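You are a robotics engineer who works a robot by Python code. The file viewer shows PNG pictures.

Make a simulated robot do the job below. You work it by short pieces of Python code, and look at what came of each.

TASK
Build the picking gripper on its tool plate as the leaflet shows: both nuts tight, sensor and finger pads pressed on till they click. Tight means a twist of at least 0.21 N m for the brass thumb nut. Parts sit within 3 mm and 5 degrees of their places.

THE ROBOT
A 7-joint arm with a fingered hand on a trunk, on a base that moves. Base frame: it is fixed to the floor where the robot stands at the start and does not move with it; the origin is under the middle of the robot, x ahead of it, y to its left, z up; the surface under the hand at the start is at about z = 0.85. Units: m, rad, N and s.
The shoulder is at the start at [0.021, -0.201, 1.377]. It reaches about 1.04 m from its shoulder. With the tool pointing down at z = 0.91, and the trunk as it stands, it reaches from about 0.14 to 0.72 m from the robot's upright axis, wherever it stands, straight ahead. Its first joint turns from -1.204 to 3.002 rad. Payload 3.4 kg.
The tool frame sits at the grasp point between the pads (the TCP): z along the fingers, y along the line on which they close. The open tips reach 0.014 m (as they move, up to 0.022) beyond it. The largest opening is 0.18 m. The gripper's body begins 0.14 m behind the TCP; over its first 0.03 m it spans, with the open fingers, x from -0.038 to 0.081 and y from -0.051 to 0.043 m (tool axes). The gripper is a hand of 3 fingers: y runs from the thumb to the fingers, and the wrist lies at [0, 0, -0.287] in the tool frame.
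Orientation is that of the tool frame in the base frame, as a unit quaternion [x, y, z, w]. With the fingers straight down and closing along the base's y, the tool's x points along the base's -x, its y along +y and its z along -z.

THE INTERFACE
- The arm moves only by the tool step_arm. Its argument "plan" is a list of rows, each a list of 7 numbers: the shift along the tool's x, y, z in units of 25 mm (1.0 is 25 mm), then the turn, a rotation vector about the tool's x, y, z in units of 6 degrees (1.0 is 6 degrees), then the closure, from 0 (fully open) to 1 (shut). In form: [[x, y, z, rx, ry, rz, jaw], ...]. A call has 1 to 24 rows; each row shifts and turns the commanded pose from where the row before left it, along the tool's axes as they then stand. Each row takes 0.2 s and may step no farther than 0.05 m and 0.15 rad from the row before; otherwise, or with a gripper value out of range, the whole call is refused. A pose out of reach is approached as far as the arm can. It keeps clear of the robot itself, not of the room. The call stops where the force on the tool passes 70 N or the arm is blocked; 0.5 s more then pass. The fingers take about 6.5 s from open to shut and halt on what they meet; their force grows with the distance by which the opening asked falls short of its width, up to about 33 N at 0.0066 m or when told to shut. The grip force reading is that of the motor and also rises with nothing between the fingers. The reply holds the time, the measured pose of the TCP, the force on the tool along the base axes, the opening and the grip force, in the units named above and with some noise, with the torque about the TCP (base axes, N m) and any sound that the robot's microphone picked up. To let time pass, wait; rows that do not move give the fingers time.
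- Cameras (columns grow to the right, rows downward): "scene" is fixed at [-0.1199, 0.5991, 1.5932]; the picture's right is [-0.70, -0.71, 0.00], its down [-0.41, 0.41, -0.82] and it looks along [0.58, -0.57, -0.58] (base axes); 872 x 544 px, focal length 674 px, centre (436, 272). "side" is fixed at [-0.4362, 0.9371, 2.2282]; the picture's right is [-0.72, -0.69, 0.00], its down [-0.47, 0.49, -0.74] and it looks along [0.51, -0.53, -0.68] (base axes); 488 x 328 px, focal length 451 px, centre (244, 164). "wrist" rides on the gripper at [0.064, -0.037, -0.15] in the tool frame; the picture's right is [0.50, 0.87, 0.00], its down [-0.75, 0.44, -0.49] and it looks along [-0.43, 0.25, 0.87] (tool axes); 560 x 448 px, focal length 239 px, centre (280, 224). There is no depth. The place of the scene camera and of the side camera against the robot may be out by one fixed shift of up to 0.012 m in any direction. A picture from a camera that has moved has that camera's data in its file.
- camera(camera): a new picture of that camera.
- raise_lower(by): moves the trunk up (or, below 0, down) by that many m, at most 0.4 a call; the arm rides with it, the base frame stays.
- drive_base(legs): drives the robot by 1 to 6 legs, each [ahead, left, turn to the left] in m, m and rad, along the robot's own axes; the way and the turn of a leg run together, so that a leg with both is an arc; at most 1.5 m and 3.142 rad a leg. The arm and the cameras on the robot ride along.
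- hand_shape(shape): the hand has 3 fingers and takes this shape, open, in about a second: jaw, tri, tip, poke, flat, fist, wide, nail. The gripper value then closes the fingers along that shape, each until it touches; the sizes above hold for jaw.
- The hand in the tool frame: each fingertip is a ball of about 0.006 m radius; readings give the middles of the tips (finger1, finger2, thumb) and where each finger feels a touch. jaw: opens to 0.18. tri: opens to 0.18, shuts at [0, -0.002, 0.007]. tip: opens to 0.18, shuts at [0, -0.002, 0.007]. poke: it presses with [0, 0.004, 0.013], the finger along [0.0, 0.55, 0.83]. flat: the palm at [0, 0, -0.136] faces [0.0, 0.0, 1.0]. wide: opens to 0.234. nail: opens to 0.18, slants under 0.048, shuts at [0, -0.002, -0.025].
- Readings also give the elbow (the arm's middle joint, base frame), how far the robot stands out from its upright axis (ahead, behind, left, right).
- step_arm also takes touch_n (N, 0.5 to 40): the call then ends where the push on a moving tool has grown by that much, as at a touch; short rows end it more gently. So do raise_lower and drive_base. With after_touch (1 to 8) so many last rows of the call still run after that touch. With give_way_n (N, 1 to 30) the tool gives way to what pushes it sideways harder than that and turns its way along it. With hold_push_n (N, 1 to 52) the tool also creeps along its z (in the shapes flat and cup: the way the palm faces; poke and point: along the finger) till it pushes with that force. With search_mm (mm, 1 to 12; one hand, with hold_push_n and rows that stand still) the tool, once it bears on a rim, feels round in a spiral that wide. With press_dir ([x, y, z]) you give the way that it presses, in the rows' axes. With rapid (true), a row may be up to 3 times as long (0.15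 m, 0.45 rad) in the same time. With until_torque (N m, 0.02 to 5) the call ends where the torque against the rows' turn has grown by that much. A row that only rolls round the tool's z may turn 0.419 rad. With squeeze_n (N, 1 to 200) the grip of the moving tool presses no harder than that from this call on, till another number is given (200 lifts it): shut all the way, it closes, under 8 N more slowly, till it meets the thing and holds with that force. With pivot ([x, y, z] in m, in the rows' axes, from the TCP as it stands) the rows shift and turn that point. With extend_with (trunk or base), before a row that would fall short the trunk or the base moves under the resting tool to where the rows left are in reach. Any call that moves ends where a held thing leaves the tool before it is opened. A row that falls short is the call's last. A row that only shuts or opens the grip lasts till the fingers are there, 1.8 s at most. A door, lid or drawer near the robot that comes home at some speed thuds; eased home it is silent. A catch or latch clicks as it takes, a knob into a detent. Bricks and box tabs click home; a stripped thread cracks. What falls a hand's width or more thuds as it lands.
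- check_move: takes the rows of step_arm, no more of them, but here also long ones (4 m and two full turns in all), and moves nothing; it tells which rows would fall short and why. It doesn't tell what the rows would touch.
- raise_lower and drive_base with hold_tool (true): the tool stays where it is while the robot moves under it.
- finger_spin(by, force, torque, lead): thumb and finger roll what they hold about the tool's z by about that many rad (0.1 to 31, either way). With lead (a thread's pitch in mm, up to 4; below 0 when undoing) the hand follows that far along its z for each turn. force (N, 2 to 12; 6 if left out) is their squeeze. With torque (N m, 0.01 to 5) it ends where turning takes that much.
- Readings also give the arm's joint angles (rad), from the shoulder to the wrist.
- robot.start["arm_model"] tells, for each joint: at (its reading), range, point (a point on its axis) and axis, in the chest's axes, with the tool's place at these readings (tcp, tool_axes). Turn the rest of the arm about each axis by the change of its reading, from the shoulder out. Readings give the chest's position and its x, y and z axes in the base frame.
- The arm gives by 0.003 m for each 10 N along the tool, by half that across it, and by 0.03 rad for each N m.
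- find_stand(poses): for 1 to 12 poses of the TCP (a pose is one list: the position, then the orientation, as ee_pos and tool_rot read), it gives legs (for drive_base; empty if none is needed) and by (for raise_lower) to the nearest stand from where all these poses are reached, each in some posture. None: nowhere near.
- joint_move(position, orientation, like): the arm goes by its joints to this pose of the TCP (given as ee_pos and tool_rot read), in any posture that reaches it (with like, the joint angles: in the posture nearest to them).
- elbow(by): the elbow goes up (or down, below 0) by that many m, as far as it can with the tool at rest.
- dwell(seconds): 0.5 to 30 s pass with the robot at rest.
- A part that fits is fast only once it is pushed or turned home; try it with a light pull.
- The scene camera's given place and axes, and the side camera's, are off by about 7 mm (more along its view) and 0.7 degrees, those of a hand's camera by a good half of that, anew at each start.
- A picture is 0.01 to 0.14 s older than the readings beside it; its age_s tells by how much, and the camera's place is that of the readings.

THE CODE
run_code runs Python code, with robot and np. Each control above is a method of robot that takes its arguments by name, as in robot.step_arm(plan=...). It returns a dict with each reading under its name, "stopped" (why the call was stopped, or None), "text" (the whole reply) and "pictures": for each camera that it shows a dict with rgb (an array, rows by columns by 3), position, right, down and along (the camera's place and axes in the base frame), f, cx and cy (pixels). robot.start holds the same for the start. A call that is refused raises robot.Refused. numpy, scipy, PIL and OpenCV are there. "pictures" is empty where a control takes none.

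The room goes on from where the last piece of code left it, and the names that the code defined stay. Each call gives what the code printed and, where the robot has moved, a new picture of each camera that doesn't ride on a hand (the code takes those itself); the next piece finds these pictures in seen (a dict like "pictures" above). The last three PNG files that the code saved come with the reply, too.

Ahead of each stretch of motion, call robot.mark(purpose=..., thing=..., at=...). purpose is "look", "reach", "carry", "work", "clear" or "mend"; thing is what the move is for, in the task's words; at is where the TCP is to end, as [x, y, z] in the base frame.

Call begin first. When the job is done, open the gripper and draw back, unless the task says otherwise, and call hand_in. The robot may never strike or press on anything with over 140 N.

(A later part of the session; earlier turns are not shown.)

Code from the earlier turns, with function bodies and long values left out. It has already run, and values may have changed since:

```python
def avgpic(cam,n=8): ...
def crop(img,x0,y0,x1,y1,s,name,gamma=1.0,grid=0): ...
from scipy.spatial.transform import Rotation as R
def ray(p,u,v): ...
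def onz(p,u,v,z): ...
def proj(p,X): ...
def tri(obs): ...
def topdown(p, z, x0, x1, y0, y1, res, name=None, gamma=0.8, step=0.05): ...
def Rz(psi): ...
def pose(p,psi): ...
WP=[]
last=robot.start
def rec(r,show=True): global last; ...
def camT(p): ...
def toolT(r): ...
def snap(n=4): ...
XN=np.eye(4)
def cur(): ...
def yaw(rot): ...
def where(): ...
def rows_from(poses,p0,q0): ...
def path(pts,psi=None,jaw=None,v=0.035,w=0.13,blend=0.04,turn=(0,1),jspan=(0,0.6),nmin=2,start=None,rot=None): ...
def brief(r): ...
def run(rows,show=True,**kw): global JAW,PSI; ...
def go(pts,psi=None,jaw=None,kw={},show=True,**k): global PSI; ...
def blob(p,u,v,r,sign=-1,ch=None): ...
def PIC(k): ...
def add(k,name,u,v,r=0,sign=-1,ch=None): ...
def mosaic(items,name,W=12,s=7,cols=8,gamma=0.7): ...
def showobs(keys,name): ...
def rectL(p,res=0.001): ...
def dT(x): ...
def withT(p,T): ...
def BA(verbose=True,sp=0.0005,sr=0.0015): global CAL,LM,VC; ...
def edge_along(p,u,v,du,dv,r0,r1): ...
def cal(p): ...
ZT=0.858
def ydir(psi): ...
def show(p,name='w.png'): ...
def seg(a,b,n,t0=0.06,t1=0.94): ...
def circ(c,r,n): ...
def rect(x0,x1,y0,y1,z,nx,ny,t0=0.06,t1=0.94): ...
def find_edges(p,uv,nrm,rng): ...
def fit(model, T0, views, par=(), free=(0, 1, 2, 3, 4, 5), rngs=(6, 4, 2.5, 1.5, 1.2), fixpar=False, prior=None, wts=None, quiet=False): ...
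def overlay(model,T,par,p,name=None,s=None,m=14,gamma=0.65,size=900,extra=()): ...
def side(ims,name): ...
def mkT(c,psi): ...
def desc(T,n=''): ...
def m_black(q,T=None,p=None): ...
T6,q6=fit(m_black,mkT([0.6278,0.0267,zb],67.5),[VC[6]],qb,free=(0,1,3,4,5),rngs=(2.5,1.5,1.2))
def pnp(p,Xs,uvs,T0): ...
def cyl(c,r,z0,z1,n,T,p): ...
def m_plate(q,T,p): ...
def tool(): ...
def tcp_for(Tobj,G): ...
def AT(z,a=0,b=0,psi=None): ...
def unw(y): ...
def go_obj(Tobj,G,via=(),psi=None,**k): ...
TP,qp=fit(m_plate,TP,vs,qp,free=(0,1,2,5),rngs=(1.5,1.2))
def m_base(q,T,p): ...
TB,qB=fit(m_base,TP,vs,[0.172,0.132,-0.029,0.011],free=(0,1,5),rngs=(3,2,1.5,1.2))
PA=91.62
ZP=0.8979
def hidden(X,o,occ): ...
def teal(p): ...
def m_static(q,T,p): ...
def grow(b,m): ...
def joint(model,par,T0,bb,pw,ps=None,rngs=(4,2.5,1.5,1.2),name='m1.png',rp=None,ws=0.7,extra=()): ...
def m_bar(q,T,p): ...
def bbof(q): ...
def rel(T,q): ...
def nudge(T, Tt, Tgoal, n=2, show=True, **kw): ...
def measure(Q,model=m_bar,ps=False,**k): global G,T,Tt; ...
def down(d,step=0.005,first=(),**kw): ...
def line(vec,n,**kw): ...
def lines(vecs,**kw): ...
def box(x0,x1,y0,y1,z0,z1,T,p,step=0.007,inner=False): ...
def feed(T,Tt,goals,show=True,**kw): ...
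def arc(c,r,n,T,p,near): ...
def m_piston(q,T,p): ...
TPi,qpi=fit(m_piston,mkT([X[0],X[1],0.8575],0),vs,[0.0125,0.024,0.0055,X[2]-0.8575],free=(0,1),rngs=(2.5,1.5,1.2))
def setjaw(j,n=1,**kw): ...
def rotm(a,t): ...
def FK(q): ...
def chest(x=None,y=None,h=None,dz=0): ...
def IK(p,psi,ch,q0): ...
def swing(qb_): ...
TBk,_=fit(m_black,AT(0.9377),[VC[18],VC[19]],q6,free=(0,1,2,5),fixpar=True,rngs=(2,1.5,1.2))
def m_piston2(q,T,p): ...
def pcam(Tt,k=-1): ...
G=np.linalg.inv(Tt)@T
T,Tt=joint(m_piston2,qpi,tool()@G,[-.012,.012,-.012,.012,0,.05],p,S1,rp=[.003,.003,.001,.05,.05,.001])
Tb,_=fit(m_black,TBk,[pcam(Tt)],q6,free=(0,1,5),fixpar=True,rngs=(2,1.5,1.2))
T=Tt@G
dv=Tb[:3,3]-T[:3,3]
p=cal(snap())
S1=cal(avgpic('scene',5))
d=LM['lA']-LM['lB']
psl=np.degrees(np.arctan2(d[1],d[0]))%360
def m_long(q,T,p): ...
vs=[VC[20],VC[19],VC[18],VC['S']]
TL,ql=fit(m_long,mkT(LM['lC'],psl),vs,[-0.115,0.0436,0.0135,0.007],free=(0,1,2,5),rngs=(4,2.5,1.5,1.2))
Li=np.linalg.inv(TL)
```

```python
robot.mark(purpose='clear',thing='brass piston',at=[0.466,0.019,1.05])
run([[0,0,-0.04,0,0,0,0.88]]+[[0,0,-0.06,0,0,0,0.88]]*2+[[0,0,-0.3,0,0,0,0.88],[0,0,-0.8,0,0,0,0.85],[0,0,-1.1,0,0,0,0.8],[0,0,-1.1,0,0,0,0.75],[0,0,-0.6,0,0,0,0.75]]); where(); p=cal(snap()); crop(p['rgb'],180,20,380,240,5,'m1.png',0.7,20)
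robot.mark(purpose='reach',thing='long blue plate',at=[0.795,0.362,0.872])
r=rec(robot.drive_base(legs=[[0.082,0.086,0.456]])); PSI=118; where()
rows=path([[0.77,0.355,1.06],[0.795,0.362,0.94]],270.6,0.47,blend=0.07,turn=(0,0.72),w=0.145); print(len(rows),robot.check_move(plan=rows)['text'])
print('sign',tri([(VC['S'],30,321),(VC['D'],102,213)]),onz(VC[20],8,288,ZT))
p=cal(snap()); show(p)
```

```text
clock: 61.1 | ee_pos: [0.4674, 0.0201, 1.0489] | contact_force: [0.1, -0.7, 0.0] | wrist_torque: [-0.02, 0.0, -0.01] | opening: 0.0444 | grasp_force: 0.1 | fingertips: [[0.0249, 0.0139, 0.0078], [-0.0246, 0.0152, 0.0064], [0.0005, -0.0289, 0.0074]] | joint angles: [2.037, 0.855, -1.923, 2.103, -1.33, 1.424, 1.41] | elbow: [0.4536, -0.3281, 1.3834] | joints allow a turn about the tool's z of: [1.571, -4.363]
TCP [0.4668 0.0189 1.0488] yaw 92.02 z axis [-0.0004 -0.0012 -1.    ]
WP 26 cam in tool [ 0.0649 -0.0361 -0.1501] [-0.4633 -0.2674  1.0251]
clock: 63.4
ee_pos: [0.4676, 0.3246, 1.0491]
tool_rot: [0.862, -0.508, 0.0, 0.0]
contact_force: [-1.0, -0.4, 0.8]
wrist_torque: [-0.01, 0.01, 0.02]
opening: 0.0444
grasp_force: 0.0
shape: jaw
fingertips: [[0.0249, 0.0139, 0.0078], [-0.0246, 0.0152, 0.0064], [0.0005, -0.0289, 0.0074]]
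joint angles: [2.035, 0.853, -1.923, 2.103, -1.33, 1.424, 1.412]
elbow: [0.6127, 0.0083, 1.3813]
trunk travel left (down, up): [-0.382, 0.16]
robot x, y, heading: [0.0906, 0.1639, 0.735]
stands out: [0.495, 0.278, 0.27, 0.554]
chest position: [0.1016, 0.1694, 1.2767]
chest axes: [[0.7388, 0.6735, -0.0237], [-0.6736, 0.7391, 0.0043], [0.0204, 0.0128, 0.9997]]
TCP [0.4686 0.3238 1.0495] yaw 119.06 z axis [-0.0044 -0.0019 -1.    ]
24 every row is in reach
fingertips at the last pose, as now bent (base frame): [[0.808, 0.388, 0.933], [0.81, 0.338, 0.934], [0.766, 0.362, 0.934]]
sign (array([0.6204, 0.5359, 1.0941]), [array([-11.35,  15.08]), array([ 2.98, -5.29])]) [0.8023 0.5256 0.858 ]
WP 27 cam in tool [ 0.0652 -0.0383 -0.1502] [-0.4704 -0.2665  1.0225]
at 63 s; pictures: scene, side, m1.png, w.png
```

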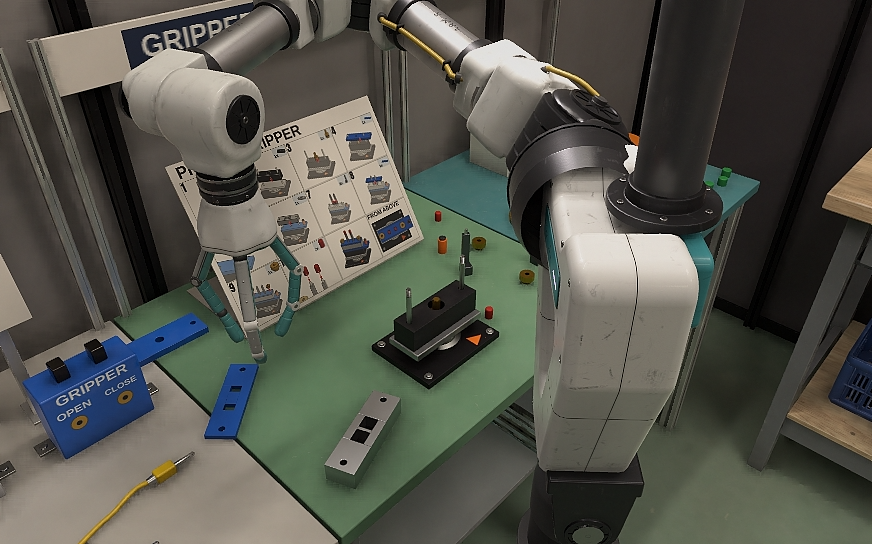

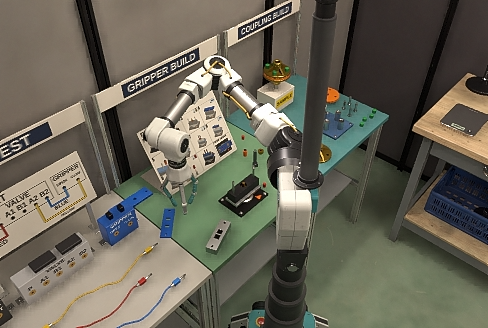

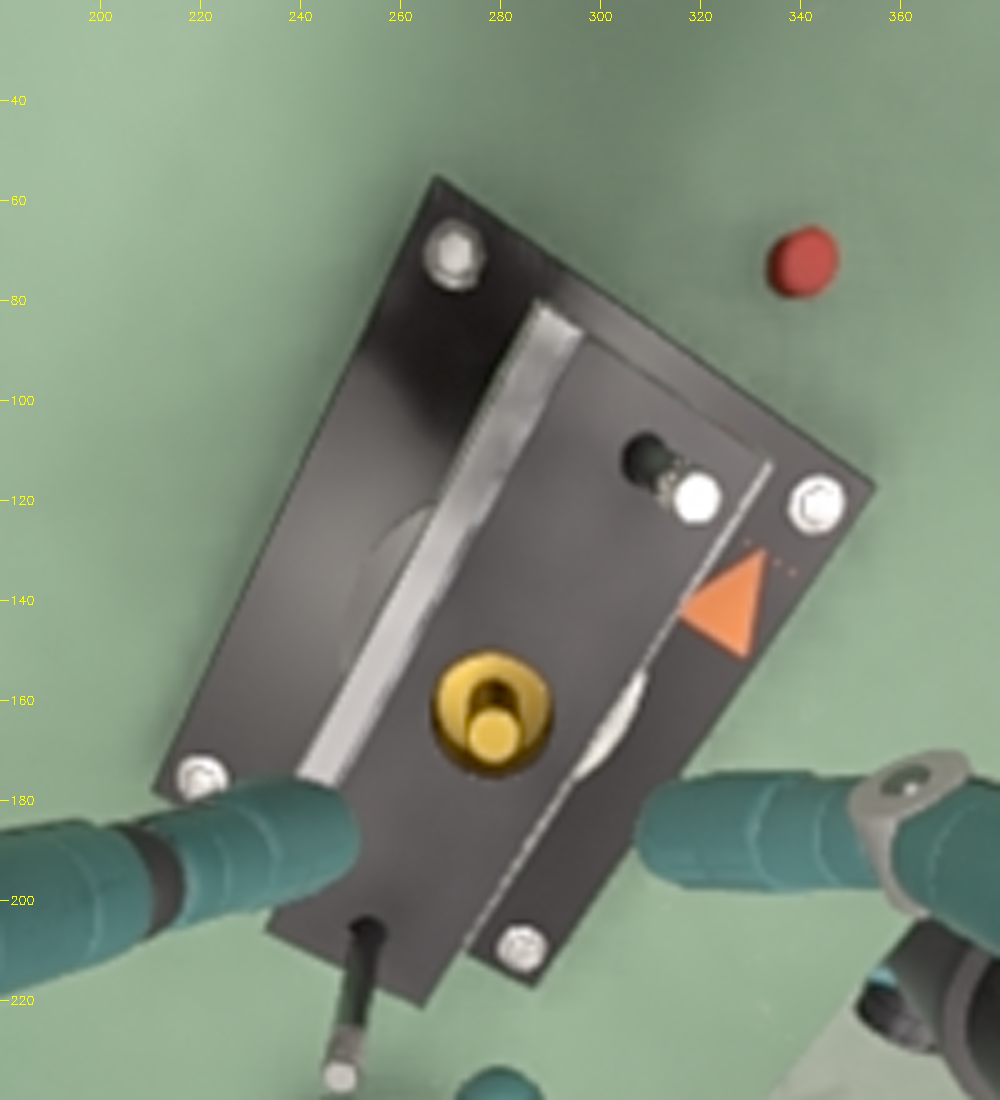

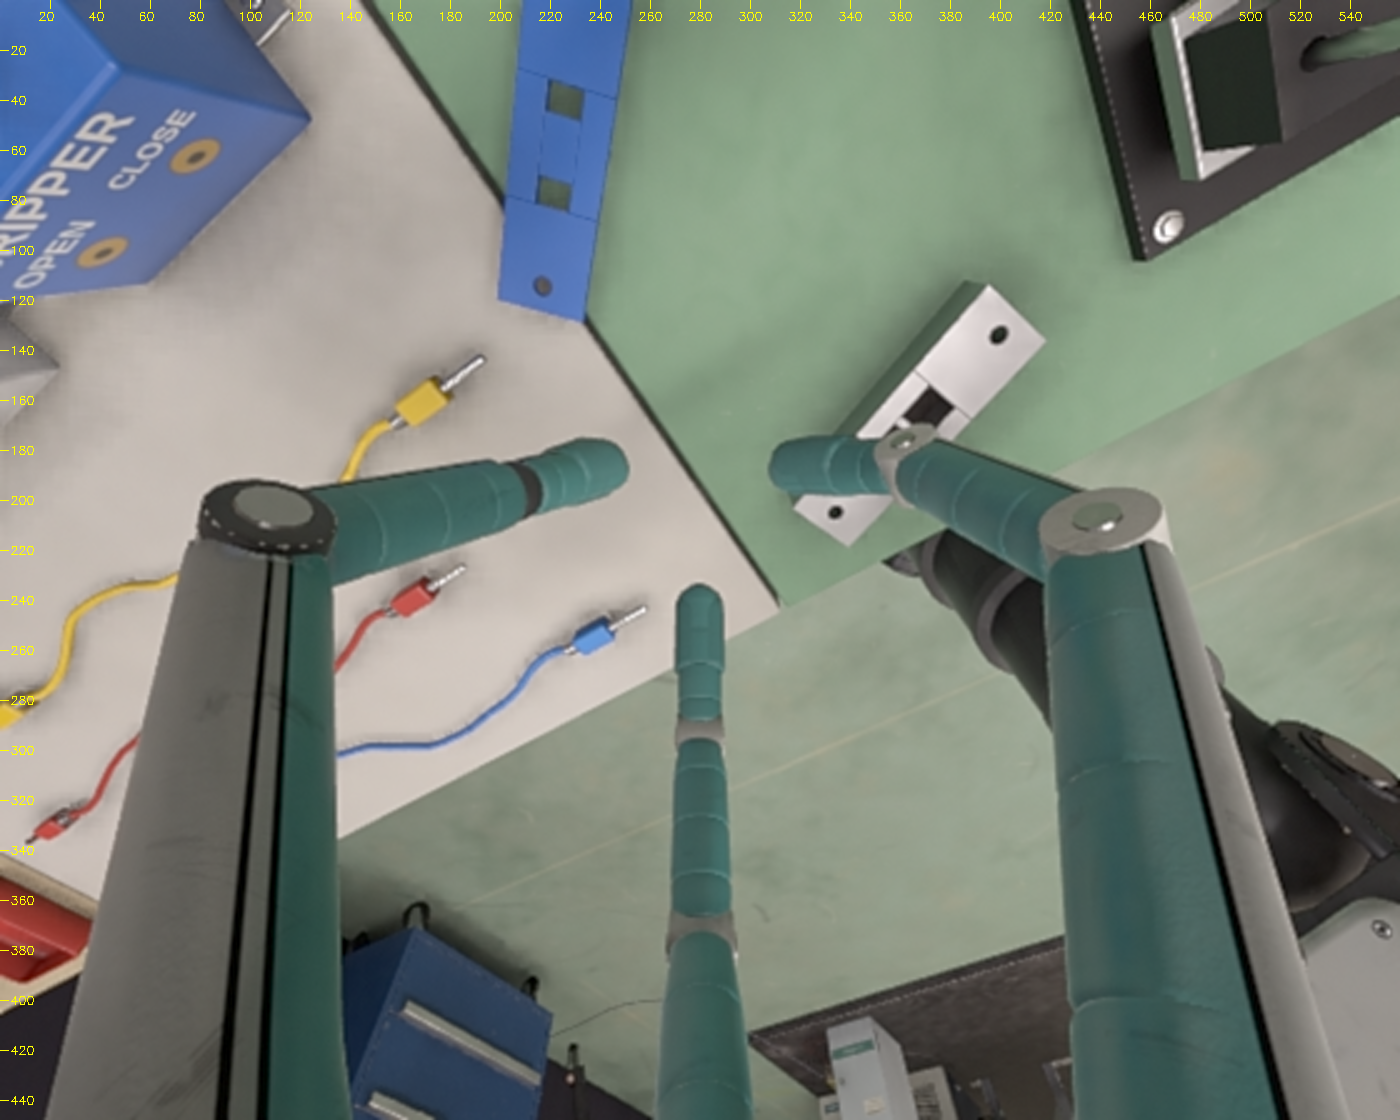

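```python
ys=[]
for uv in [(30,321),(0,255)]:
    o,d=ray(VC['S'],*uv)
    for x in (0.75,0.8,0.85): X=o+d*(x-o[0])/d[0]; print(uv,X); ys.append(X[1])
for a in [('gA',399.4,133.8,3.6),('gB',334,204.7,2.8),('cB',217,114.2,3.6),('k4',467.3,90.4,6,1)]: add(27,*a)
for a in [('sR',319.3,119.3,4.5,1),('sL',248,235,3,1,[1,-1,1]),('k1',343.3,120.8,5.5,1),('k4',284.3,209.5,4.6,1)]: add(26,*a)
if min(ys)>0.49:
    run(rows); PSI=270.6; where(); p=cal(snap()); show(p)
    T_,ql=fit(m_long,TL,[p],ql,free=(0,1,2,5),rngs=(5,3,1.5,1.2)); desc(T_); overlay(m_long,T_,ql,p,'m1.png')
```

```text
(30, 321) [0.75   0.5038 1.021 ]
(30, 321) [0.8    0.4977 0.9879]
(30, 321) [0.85   0.4917 0.9548]
(0, 255) [0.75   0.504  1.1277]
(0, 255) [0.8    0.498  1.1007]
(0, 255) [0.85   0.4919 1.0737]
clock: 68.6 | ee_pos: [0.7949, 0.3627, 0.9416] | contact_force: [0.5, 0.0, -0.6] | wrist_torque: [-0.01, 0.02, 0.01] | opening: 0.0947 | grasp_force: 0.1 | fingertips: [[0.0464, 0.027, 0.0089], [-0.0471, 0.0275, 0.0073], [-0.0001, -0.054, 0.0068]] | joint angles: [1.676, 0.789, -1.857, 1.086, -1.419, 1.391, -2.135] | elbow: [0.634, 0.0495, 1.2903] | joints allow a turn about the tool's z of: [5.236, -0.698]
TCP [0.7946 0.3632 0.9419] yaw -89.63 z axis [ 0.0049  0.0019 -1.    ]
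WP 28 cam in tool [ 0.065  -0.0372 -0.1501] [-0.4674 -0.2713  1.0248]
fit: n 49 med 0.22 par [0.1274 0.0572 0.013  0.0023]
 pos [0.7802 0.3363 0.8525] yaw,pitch,roll [-89.4   0.    0. ]
at 69 s; pictures: scene, side, w.png, m1.png
```

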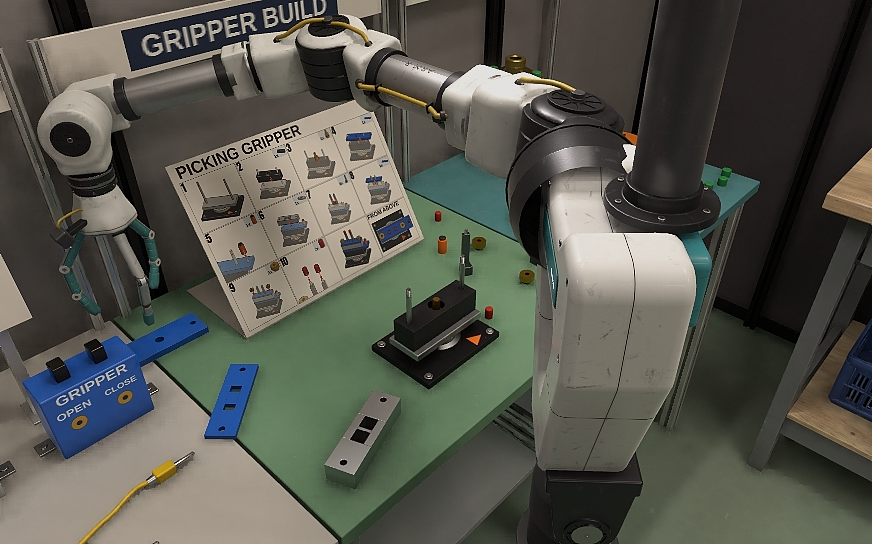

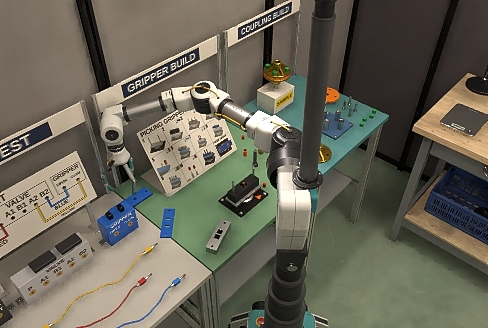

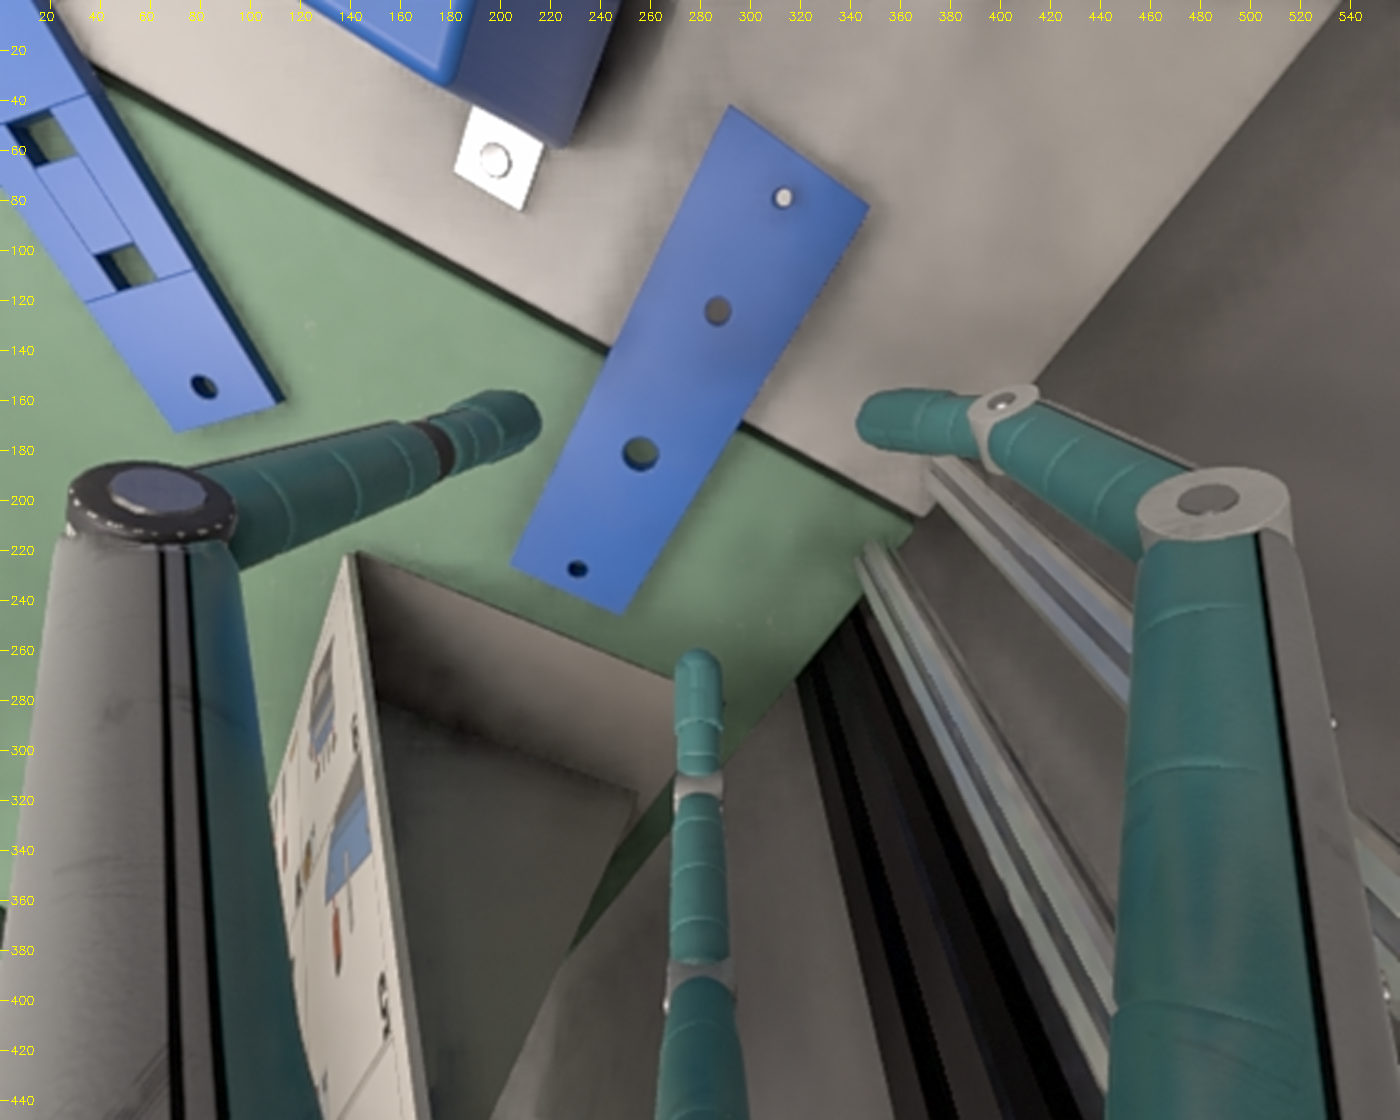

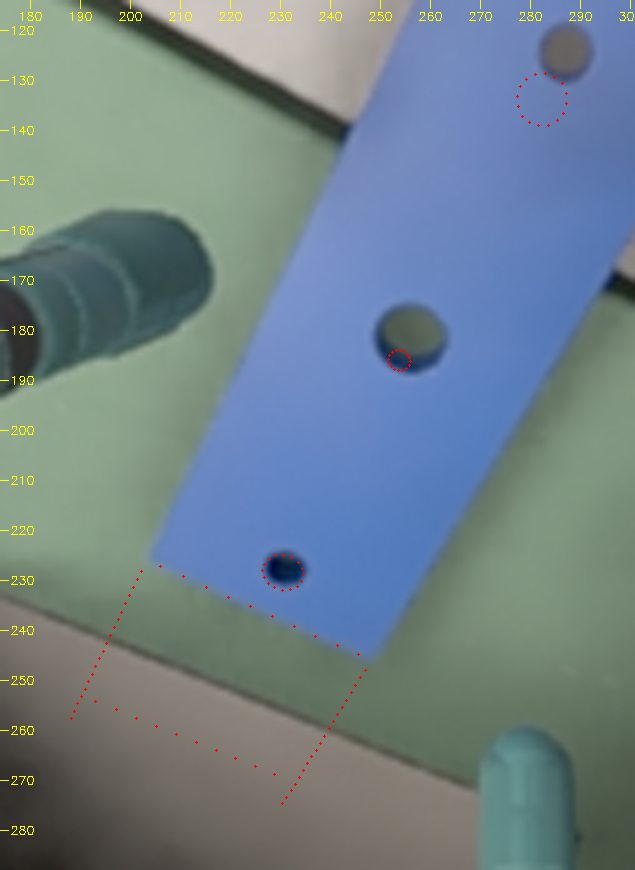

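```python
for a in [('lA',231,227.5,3.8,-1,[0,0,1]),('lC',256.2,181.6,7,-1,[0,0,1]),('lB',287,124.4,5.5,-1,[-.5,0,1]),('cA',81.6,154.6,5,-1,[0,0,1])]: add(28,*a)
BA(False,sp=0.0008,sr=0.0017); print(CAL['W'],LM['sR'],LM['sL'],LM['lA'],LM['lC'],LM['lB'],LM['cA'])
def m_long(q,T,p):
    x0,x1,W,rc,rh,s=q; return m_bar((x0,x1,W,0.0116,[(-s,rh),(s,rh),(0,rc)]),T,p)
p=cal(WP[28])
TL,ql=fit(m_long,TL,[VC[28],VC[20],VC['S']],[-0.1115,0.072,0.053,0.0068,0.0047,0.0597],free=(0,1,2,5),rngs=(3,2,1.5,1.2)); desc(TL)
T_,_=fit(m_long,TL,[p],ql,free=(0,1,5),fixpar=True,rngs=(3,2,1.5,1.2)); desc(T_); overlay(m_long,T_,ql,p,'m1.png')
u,v=blob(p,313.5,78.8,3,1); pg=tri([(VC[28],u,v),(VC[20],18.3,258.3)]); print(pg,np.linalg.inv(TL)@np.r_[pg[0],1])
showobs([28,27,26,20,19,18],'m2.png')
```

```text
[-0.0011  0.0001  0.0037 -0.0045  0.0086 -0.0005] [ 0.4676 -0.0398  1.0005] [0.4637 0.08   0.9996] [0.7812 0.2847 0.8665] [0.7803 0.3447 0.8667] [0.7791 0.4043 0.867 ] [0.6285 0.2842 0.8626]
fit: n 274 med 0.11 par [-0.1114  0.0725  0.0535  0.007   0.0045  0.06  ]
 pos [0.7802 0.3447 0.8668] yaw,pitch,roll [-89.12   0.     0.  ]
fit: n 108 med 0.19 par 
 pos [0.7795 0.3456 0.8668] yaw,pitch,roll [-89.08   0.     0.  ]
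(array([0.7791, 0.4432, 0.8743]), [array([0.18, 0.35]), array([0.26, 0.16])]) [-0.0985  0.0004  0.0075  1.    ]
at 69 s; pictures: m1.png, m2.png
```

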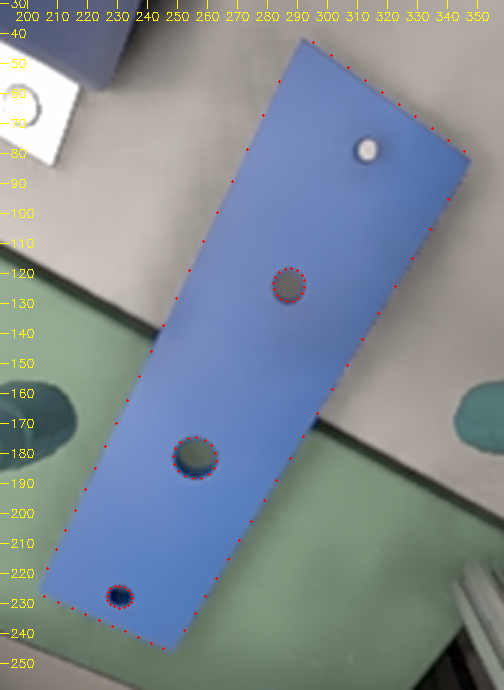

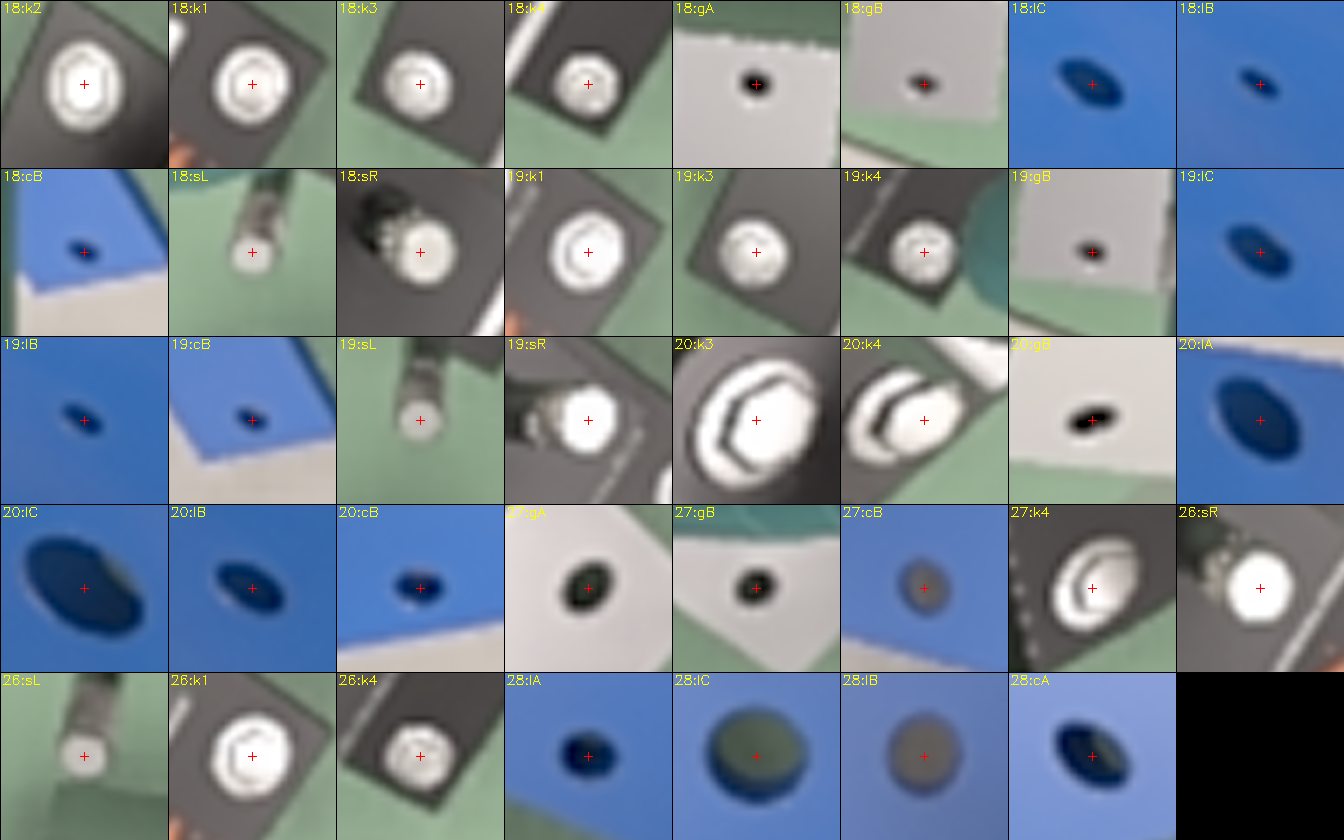

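```python
def regauge():
    global VC,LM
    dz=0.8970-LM['bore'][2]
    Tw=np.eye(4); Tw[2,3]=dz; Tl=np.eye(4); Tl[2,3]=-dz
    def six(T): return np.r_[T[:3,3],R.from_matrix(T[:3,:3]).as_rotvec()]
    CAL['W']=six(np.linalg.inv(XN)@Tl@XN@dT(CAL['W']))
    for k in 'SD': CAL[k]=six(np.linalg.inv(camT(PIC(k)))@Tw@camT(VC[k]))
    LM={n:v+[0,0,dz] for n,v in LM.items()}; VC={k:withT(v,Tw@camT(v)) for k,v in VC.items()}
regauge(); print(CAL['W'],LM['sR'],LM['sL'],LM['k1'])
Ta,_=fit(m_plate,mkT((LM['sR']+LM['sL'])/2*[1,1,0]+[0,0,ZP],PA),[VC[3],VC[4],VC['S'],VC[5],VC[2]],qp,free=(0,1,2,5),rngs=(2,1.5,1.2)); desc(Ta)
Tb,_=fit(m_base,mkT([Ta[0,3],Ta[1,3],ZP],PA),[VC[k] for k in (3,4,'S',5,6,18,19,26,17)],qB,free=(0,1,5),rngs=(2,1.5,1.2)); desc(Tb)
p=cal(WP[28]); T_,_=fit(m_long,mkT(LM['lC'],270.9),[p],ql,free=(0,1,5),fixpar=True,rngs=(3,2,1.5,1.2)); desc(T_)
psi=np.degrees(np.arctan2(T_[1,0],T_[0,0]))%360; g=(T_@[-0.0198,0,0,1])[:3]+0.013*ydir(psi); g[2]=0.880; print(g,psi)
go([g+[0,0,0.02],g],psi,0.47,v=0.02,blend=0.01)
p=cal(snap()); T_,_=fit(m_long,T_,[p],ql,free=(0,1,2,5),fixpar=True,rngs=(4,2,1.5,1.2)); desc(T_); desc(np.linalg.inv(tool())@T_); overlay(m_long,T_,ql,p,'m1.png',m=40);
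```

```text
[-0.0011  0.0013  0.0016 -0.0045  0.0086 -0.0005] [ 0.4676 -0.0398  1.003 ] [0.4637 0.08   1.0021] [ 0.415  -0.0545  0.87  ]
fit: n 498 med 0.20 par [0.1483 0.0626 0.1198 0.0038]
 pos [0.4656 0.0204 0.8979] yaw,pitch,roll [91.84  0.    0.  ]
fit: n 432 med 0.18 par [ 0.1693  0.1294 -0.0297  0.0107]
 pos [0.4659 0.0202 0.8979] yaw,pitch,roll [91.86  0.    0.  ]
fit: n 108 med 0.18 par 
 pos [0.7795 0.3456 0.8692] yaw,pitch,roll [-89.07   0.     0.  ]
[0.7921 0.3656 0.88  ] 270.9289938321134
clock: 70.3 | ee_pos: [0.7936, 0.3653, 0.879] | contact_force: [0.1, 0.6, 0.4] | wrist_torque: [0.06, 0.03, -0.02] | opening: 0.0947 | grasp_force: 0.1 | fingertips: [[0.0464, 0.027, 0.0089], [-0.0471, 0.0275, 0.0073], [-0.0001, -0.054, 0.0068]] | joint angles: [1.571, 0.761, -1.857, 1.038, -1.433, 1.302, -2.155] | elbow: [0.632, 0.0609, 1.2608] | joints allow a turn about the tool's z of: [5.236, -0.698]
TCP [0.7928 0.3648 0.8796] yaw -89.08 z axis [-0.0003  0.0011 -1.    ]
WP 29 cam in tool [ 0.0635 -0.0376 -0.1507] [-0.4645 -0.2699  1.0223]
fit: n 108 med 0.17 par 
 pos [0.7793 0.3448 0.8694] yaw,pitch,roll [-88.97   0.     0.  ]
 pos [-0.0197 -0.0138  0.0102] yaw,pitch,roll [ 179.89    0.06 -179.99]
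at 70 s; pictures: scene, side, m1.png
```

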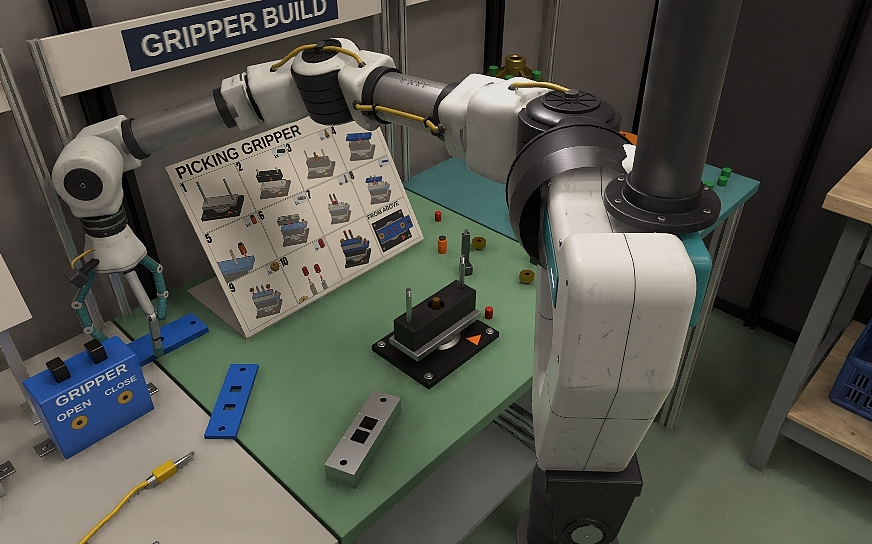

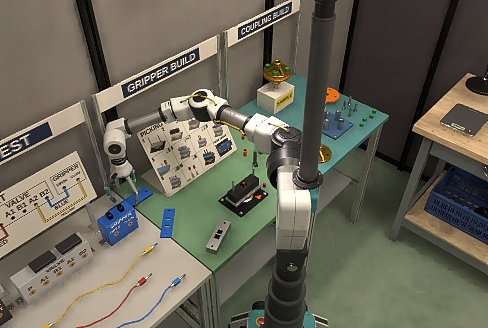

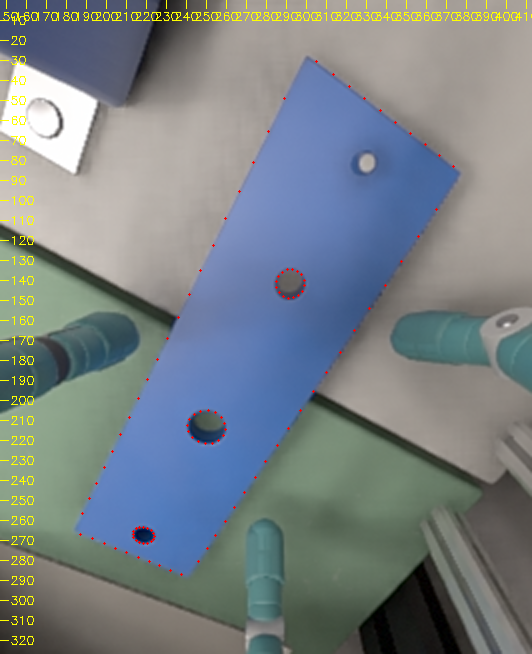

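```python
TP=mkT([0.46575,0.0202,ZP],91.85); PA=91.85
down(0.013,0.0015,touch_n=2); where()
```

```text
clock: 72.5 | ee_pos: [0.7931, 0.3636, 0.8667] | contact_force: [-0.5, -0.9, 0.5] | wrist_torque: [0.0, 0.04, 0.02] | opening: 0.0947 | grasp_force: 0.1 | fingertips: [[0.0464, 0.027, 0.0089], [-0.0471, 0.0275, 0.0073], [-0.0001, -0.054, 0.0068]] | joint angles: [1.55, 0.759, -1.857, 1.037, -1.438, 1.281, -2.155] | elbow: [0.6295, 0.0581, 1.2523] | joints allow a turn about the tool's z of: [5.236, -0.698]
TCP [0.792  0.3631 0.8665] yaw -89.20 z axis [ 0.0002  0.     -1.    ]
at 72 s; pictures: scene, side
```

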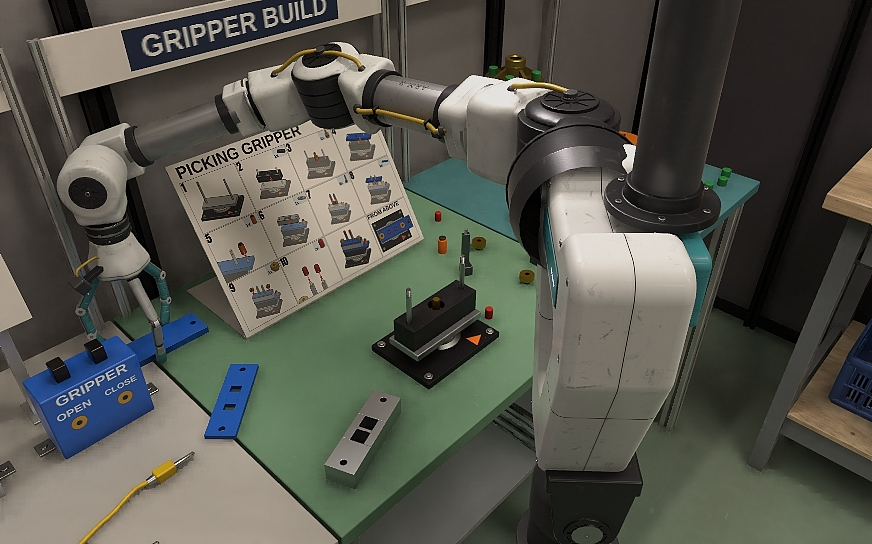

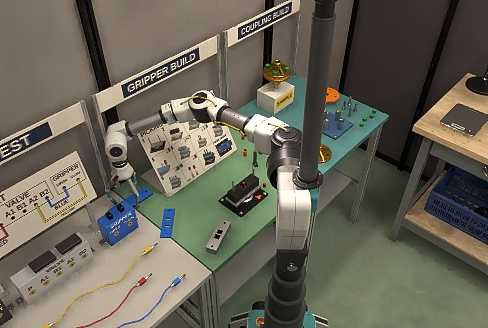

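```python
lines([[0,0.0004,-0.0012]]*3+[[0,0,-0.0012]]*4,touch_n=2); where()
p=cal(snap()); T_,_=fit(m_long,T_,[p],ql,free=(0,1,2,5),fixpar=True,rngs=(4,2,1.5,1.2)); desc(T_); desc(np.linalg.inv(tool())@T_); overlay(m_long,T_,ql,p,'m1.png',m=40);
```

```text
clock: 73.7 | ee_pos: [0.7935, 0.3649, 0.864] | contact_force: [-0.6, 0.2, -0.2] | wrist_torque: [0.0, -0.01, -0.03] | opening: 0.095 | grasp_force: 0.0 | fingertips: [[0.0464, 0.027, 0.0089], [-0.0471, 0.0275, 0.0073], [-0.0001, -0.054, 0.0068]] | joint angles: [1.546, 0.754, -1.857, 1.03, -1.438, 1.279, -2.157] | elbow: [0.6299, 0.0602, 1.253] | joints allow a turn about the tool's z of: [5.236, -0.698] | stopped in row 4: the force on the tool changed by as much as was asked; the commanded pose now lies on the row's line, as far along as the tool got
TCP [0.7926 0.3652 0.8646] yaw -89.07 z axis [ 0.0018 -0.0001 -1.    ]
WP 30 cam in tool [ 0.0645 -0.038  -0.1505] [-0.467  -0.2699  1.0223]
fit: n 108 med 0.18 par 
 pos [0.7803 0.3448 0.8688] yaw,pitch,roll [-88.98   0.     0.  ]
 pos [-0.0202 -0.0127 -0.0043] yaw,pitch,roll [179.91  -0.01 179.9 ]
at 74 s; pictures: scene, side, m1.png
```

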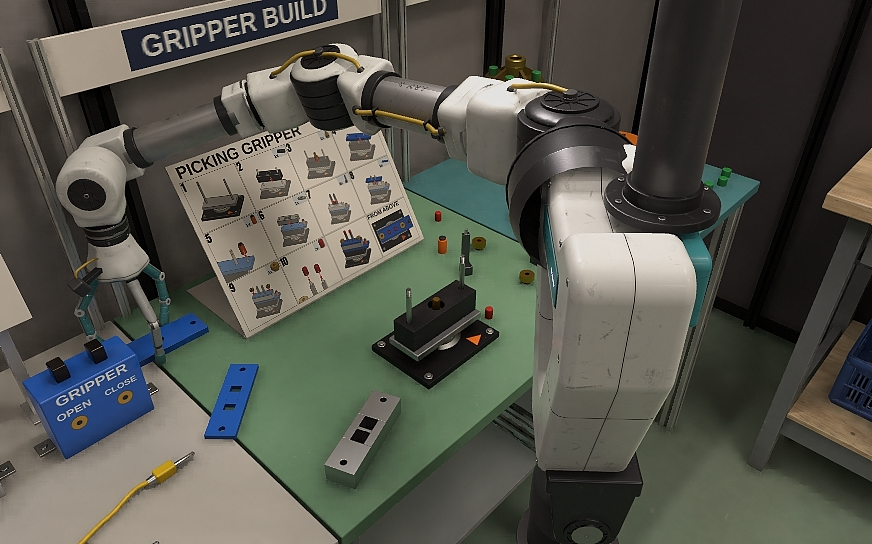

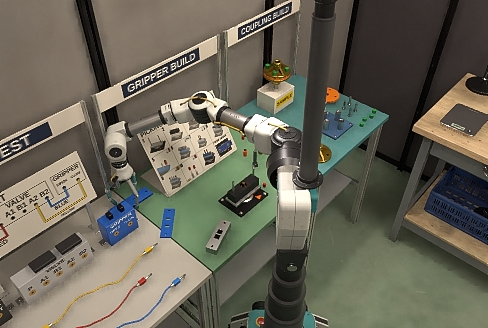

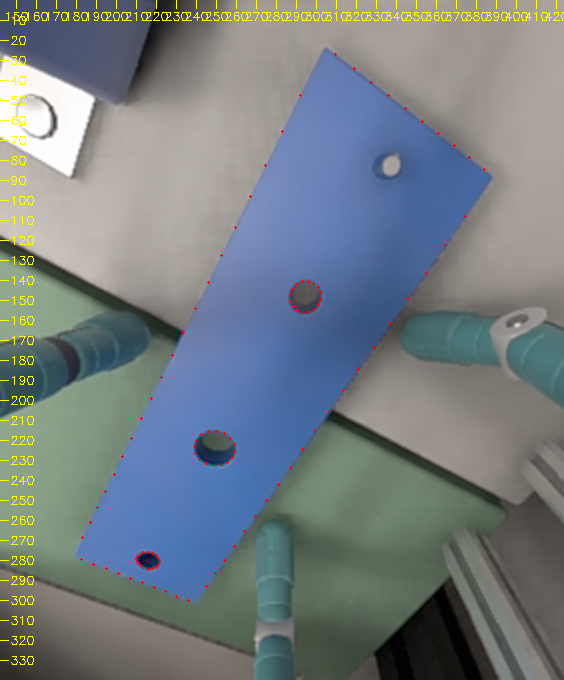

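```python
setjaw(1.0,2,squeeze_n=12); where()
p=cal(snap()); T_,_=fit(m_long,T_,[p],ql,fixpar=True,rngs=(10,6,4,2,1.5,1.2)); desc(T_); desc(np.linalg.inv(tool())@T_); overlay(m_long,T_,ql,p,'m1.png',m=40,size=1100);
```

```text
clock: 76.4 | ee_pos: [0.7932, 0.3669, 0.8646] | contact_force: [1.4, -0.2, 0.2] | mean force: [0.4, 0.07, 0.16] | wrist_torque: [-0.01, 0.03, 0.04] | opening: 0.0619 | grasp_force: 11.9 | fingertips: [[0.0212, 0.0155, 0.0058], [-0.0219, 0.0165, 0.0049], [0.0002, -0.045, 0.007]] | touch: [[0.0205, 0.0118, 0.0065], [-0.0217, 0.0114, 0.0054], [-0.0002, -0.0418, 0.0067]] | joint angles: [1.546, 0.75, -1.855, 1.023, -1.436, 1.281, -2.161] | elbow: [0.6306, 0.063, 1.2533] | joints allow a turn about the tool's z of: [5.236, -0.698]
TCP [0.7935 0.365  0.8648] yaw -89.16 z axis [ 0.0007 -0.0003 -1.    ]
WP 31 cam in tool [ 0.0624 -0.0365 -0.1502] [-0.4659 -0.271   1.0236]
fit: n 104 med 0.17 par 
 pos [0.7788 0.344  0.8694] yaw,pitch,roll [-89.28  -0.08   0.44]
 pos [-0.0208 -0.015  -0.0046] yaw,pitch,roll [-179.88    0.06 -179.6 ]
at 76 s; pictures: scene, side, m1.png
```

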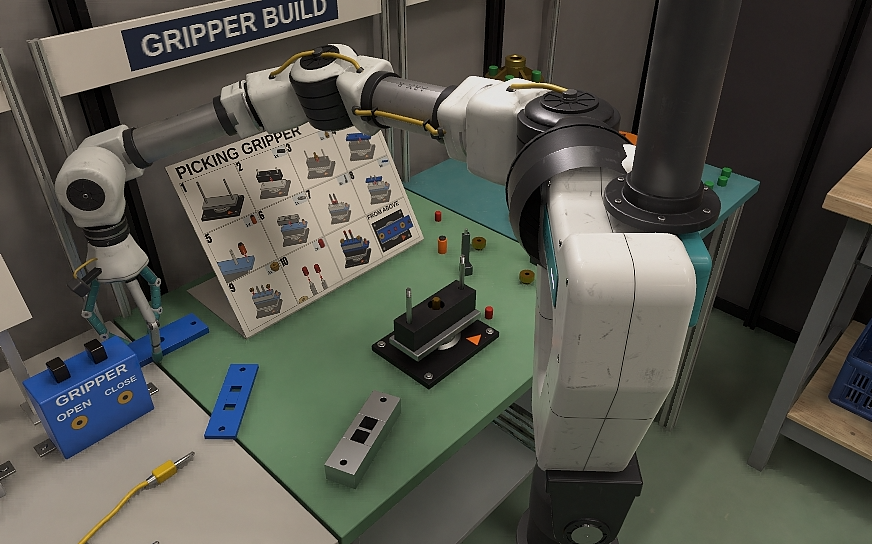

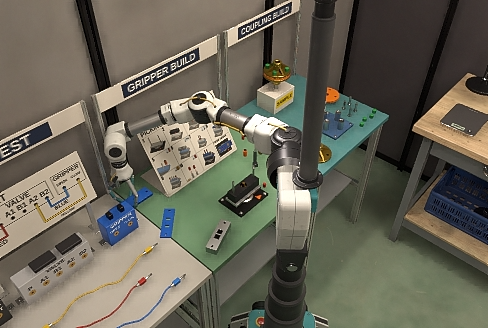

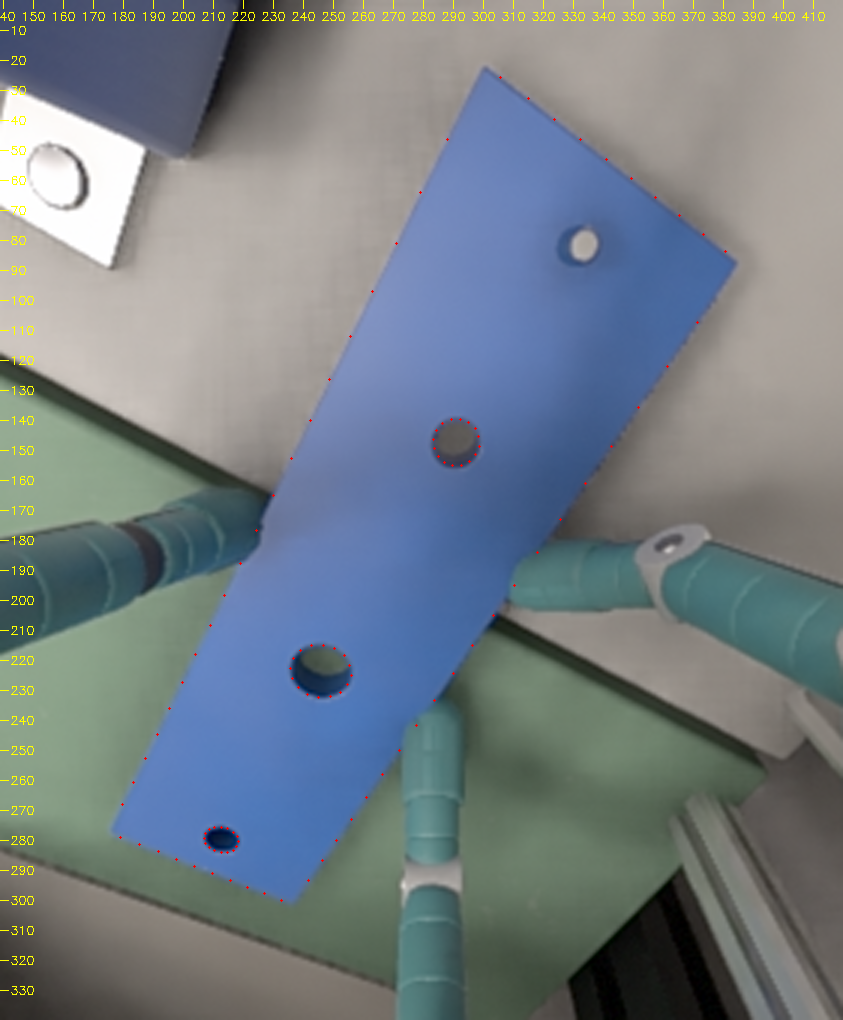

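```python
robot.mark(purpose='carry',thing='long blue plate',at=[0.451,0.0,0.945])
G=np.linalg.inv(tool())@T_
lines([[0,0,.004],[0,0,.008],[0,0,.012],[0,0,.012]])
p=cal(snap()); T_,_=fit(m_long,tool()@G,[p],ql,fixpar=True,rngs=(6,4,2,1.5,1.2)); desc(T_); G=np.linalg.inv(tool())@T_; desc(G)
if T_[2,2]>0.995 and last['grasp_force']>8:
    p0,_=cur(); rows=path([[p0[0]-0.005,p0[1],1.055],[0.494,0.318,1.04]],118,blend=0.06,turn=(0.36,1),w=0.14,v=0.03); print(len(rows),robot.check_move(plan=rows[:24])['text'])
    run(rows); PSI=118; where()
    p=cal(snap()); T_,_=fit(m_long,tool()@G,[p],ql,fixpar=True,rngs=(6,4,2,1.5,1.2)); desc(T_); G=np.linalg.inv(tool())@T_; desc(G)
overlay(m_long,T_,ql,p,'m1.png',m=40,size=800);
```

```text
clock: 77.8 | ee_pos: [0.7927, 0.3679, 0.9009] | contact_force: [-0.4, 0.1, -3.0] | wrist_torque: [0.03, -0.06, 0.02] | opening: 0.0629 | grasp_force: 11.9 | fingertips: [[0.0217, 0.015, 0.006], [-0.0221, 0.0144, 0.0056], [-0.0003, -0.0467, 0.0068]] | touch: [[0.0208, 0.011, 0.0059], [-0.0217, 0.0107, 0.0066], [0.0, -0.0428, 0.0071]] | joint angles: [1.599, 0.764, -1.843, 1.052, -1.436, 1.342, -2.147] | elbow: [0.6311, 0.0563, 1.2697] | joints allow a turn about the tool's z of: [5.236, -0.698]
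WP 32 cam in tool [ 0.0628 -0.0389 -0.1499] [-0.4679 -0.2663  1.0231]
fit: n 104 med 0.09 par 
 pos [0.7753 0.3456 0.9052] yaw,pitch,roll [-89.43   0.24   0.27]
 pos [-0.021  -0.0164 -0.0043] yaw,pitch,roll [-179.64   -0.34 -179.57]
27 every row is in reach
fingertips at the last pose, as now bent (base frame): [[0.525, 0.296, 1.035], [0.496, 0.327, 1.035], [0.555, 0.353, 1.034]]
clock: 84.2 | ee_pos: [0.4931, 0.3169, 1.0405] | contact_force: [0.6, 0.0, -3.3] | wrist_torque: [-0.05, 0.06, -0.04] | opening: 0.0628 | grasp_force: 12.1 | fingertips: [[0.0219, 0.0148, 0.0065], [-0.0221, 0.0144, 0.0056], [-0.0003, -0.0467, 0.0068]] | touch: [[0.0213, 0.0106, 0.0061], [-0.021, 0.011, 0.0058], [0.0002, -0.043, 0.0072]] | joint angles: [1.983, 0.916, -1.89, 2.075, -1.368, 1.457, 1.356] | elbow: [0.6165, -0.01, 1.3618] | joints allow a turn about the tool's z of: [1.745, -4.363]
TCP [0.4929 0.3166 1.0406] yaw 118.18 z axis [-0.0036  0.0002 -1.    ]
WP 33 cam in tool [ 0.0644 -0.0367 -0.15  ] [-0.4659 -0.2707  1.0192]
fit: n 104 med 0.19 par 
 pos [0.4971 0.3429 1.0439] yaw,pitch,roll [117.82  -0.16   0.2 ]
 pos [-0.0213 -0.0162 -0.0033] yaw,pitch,roll [-179.63    0.05 -179.97]
at 84 s; pictures: scene, side, m1.png
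```

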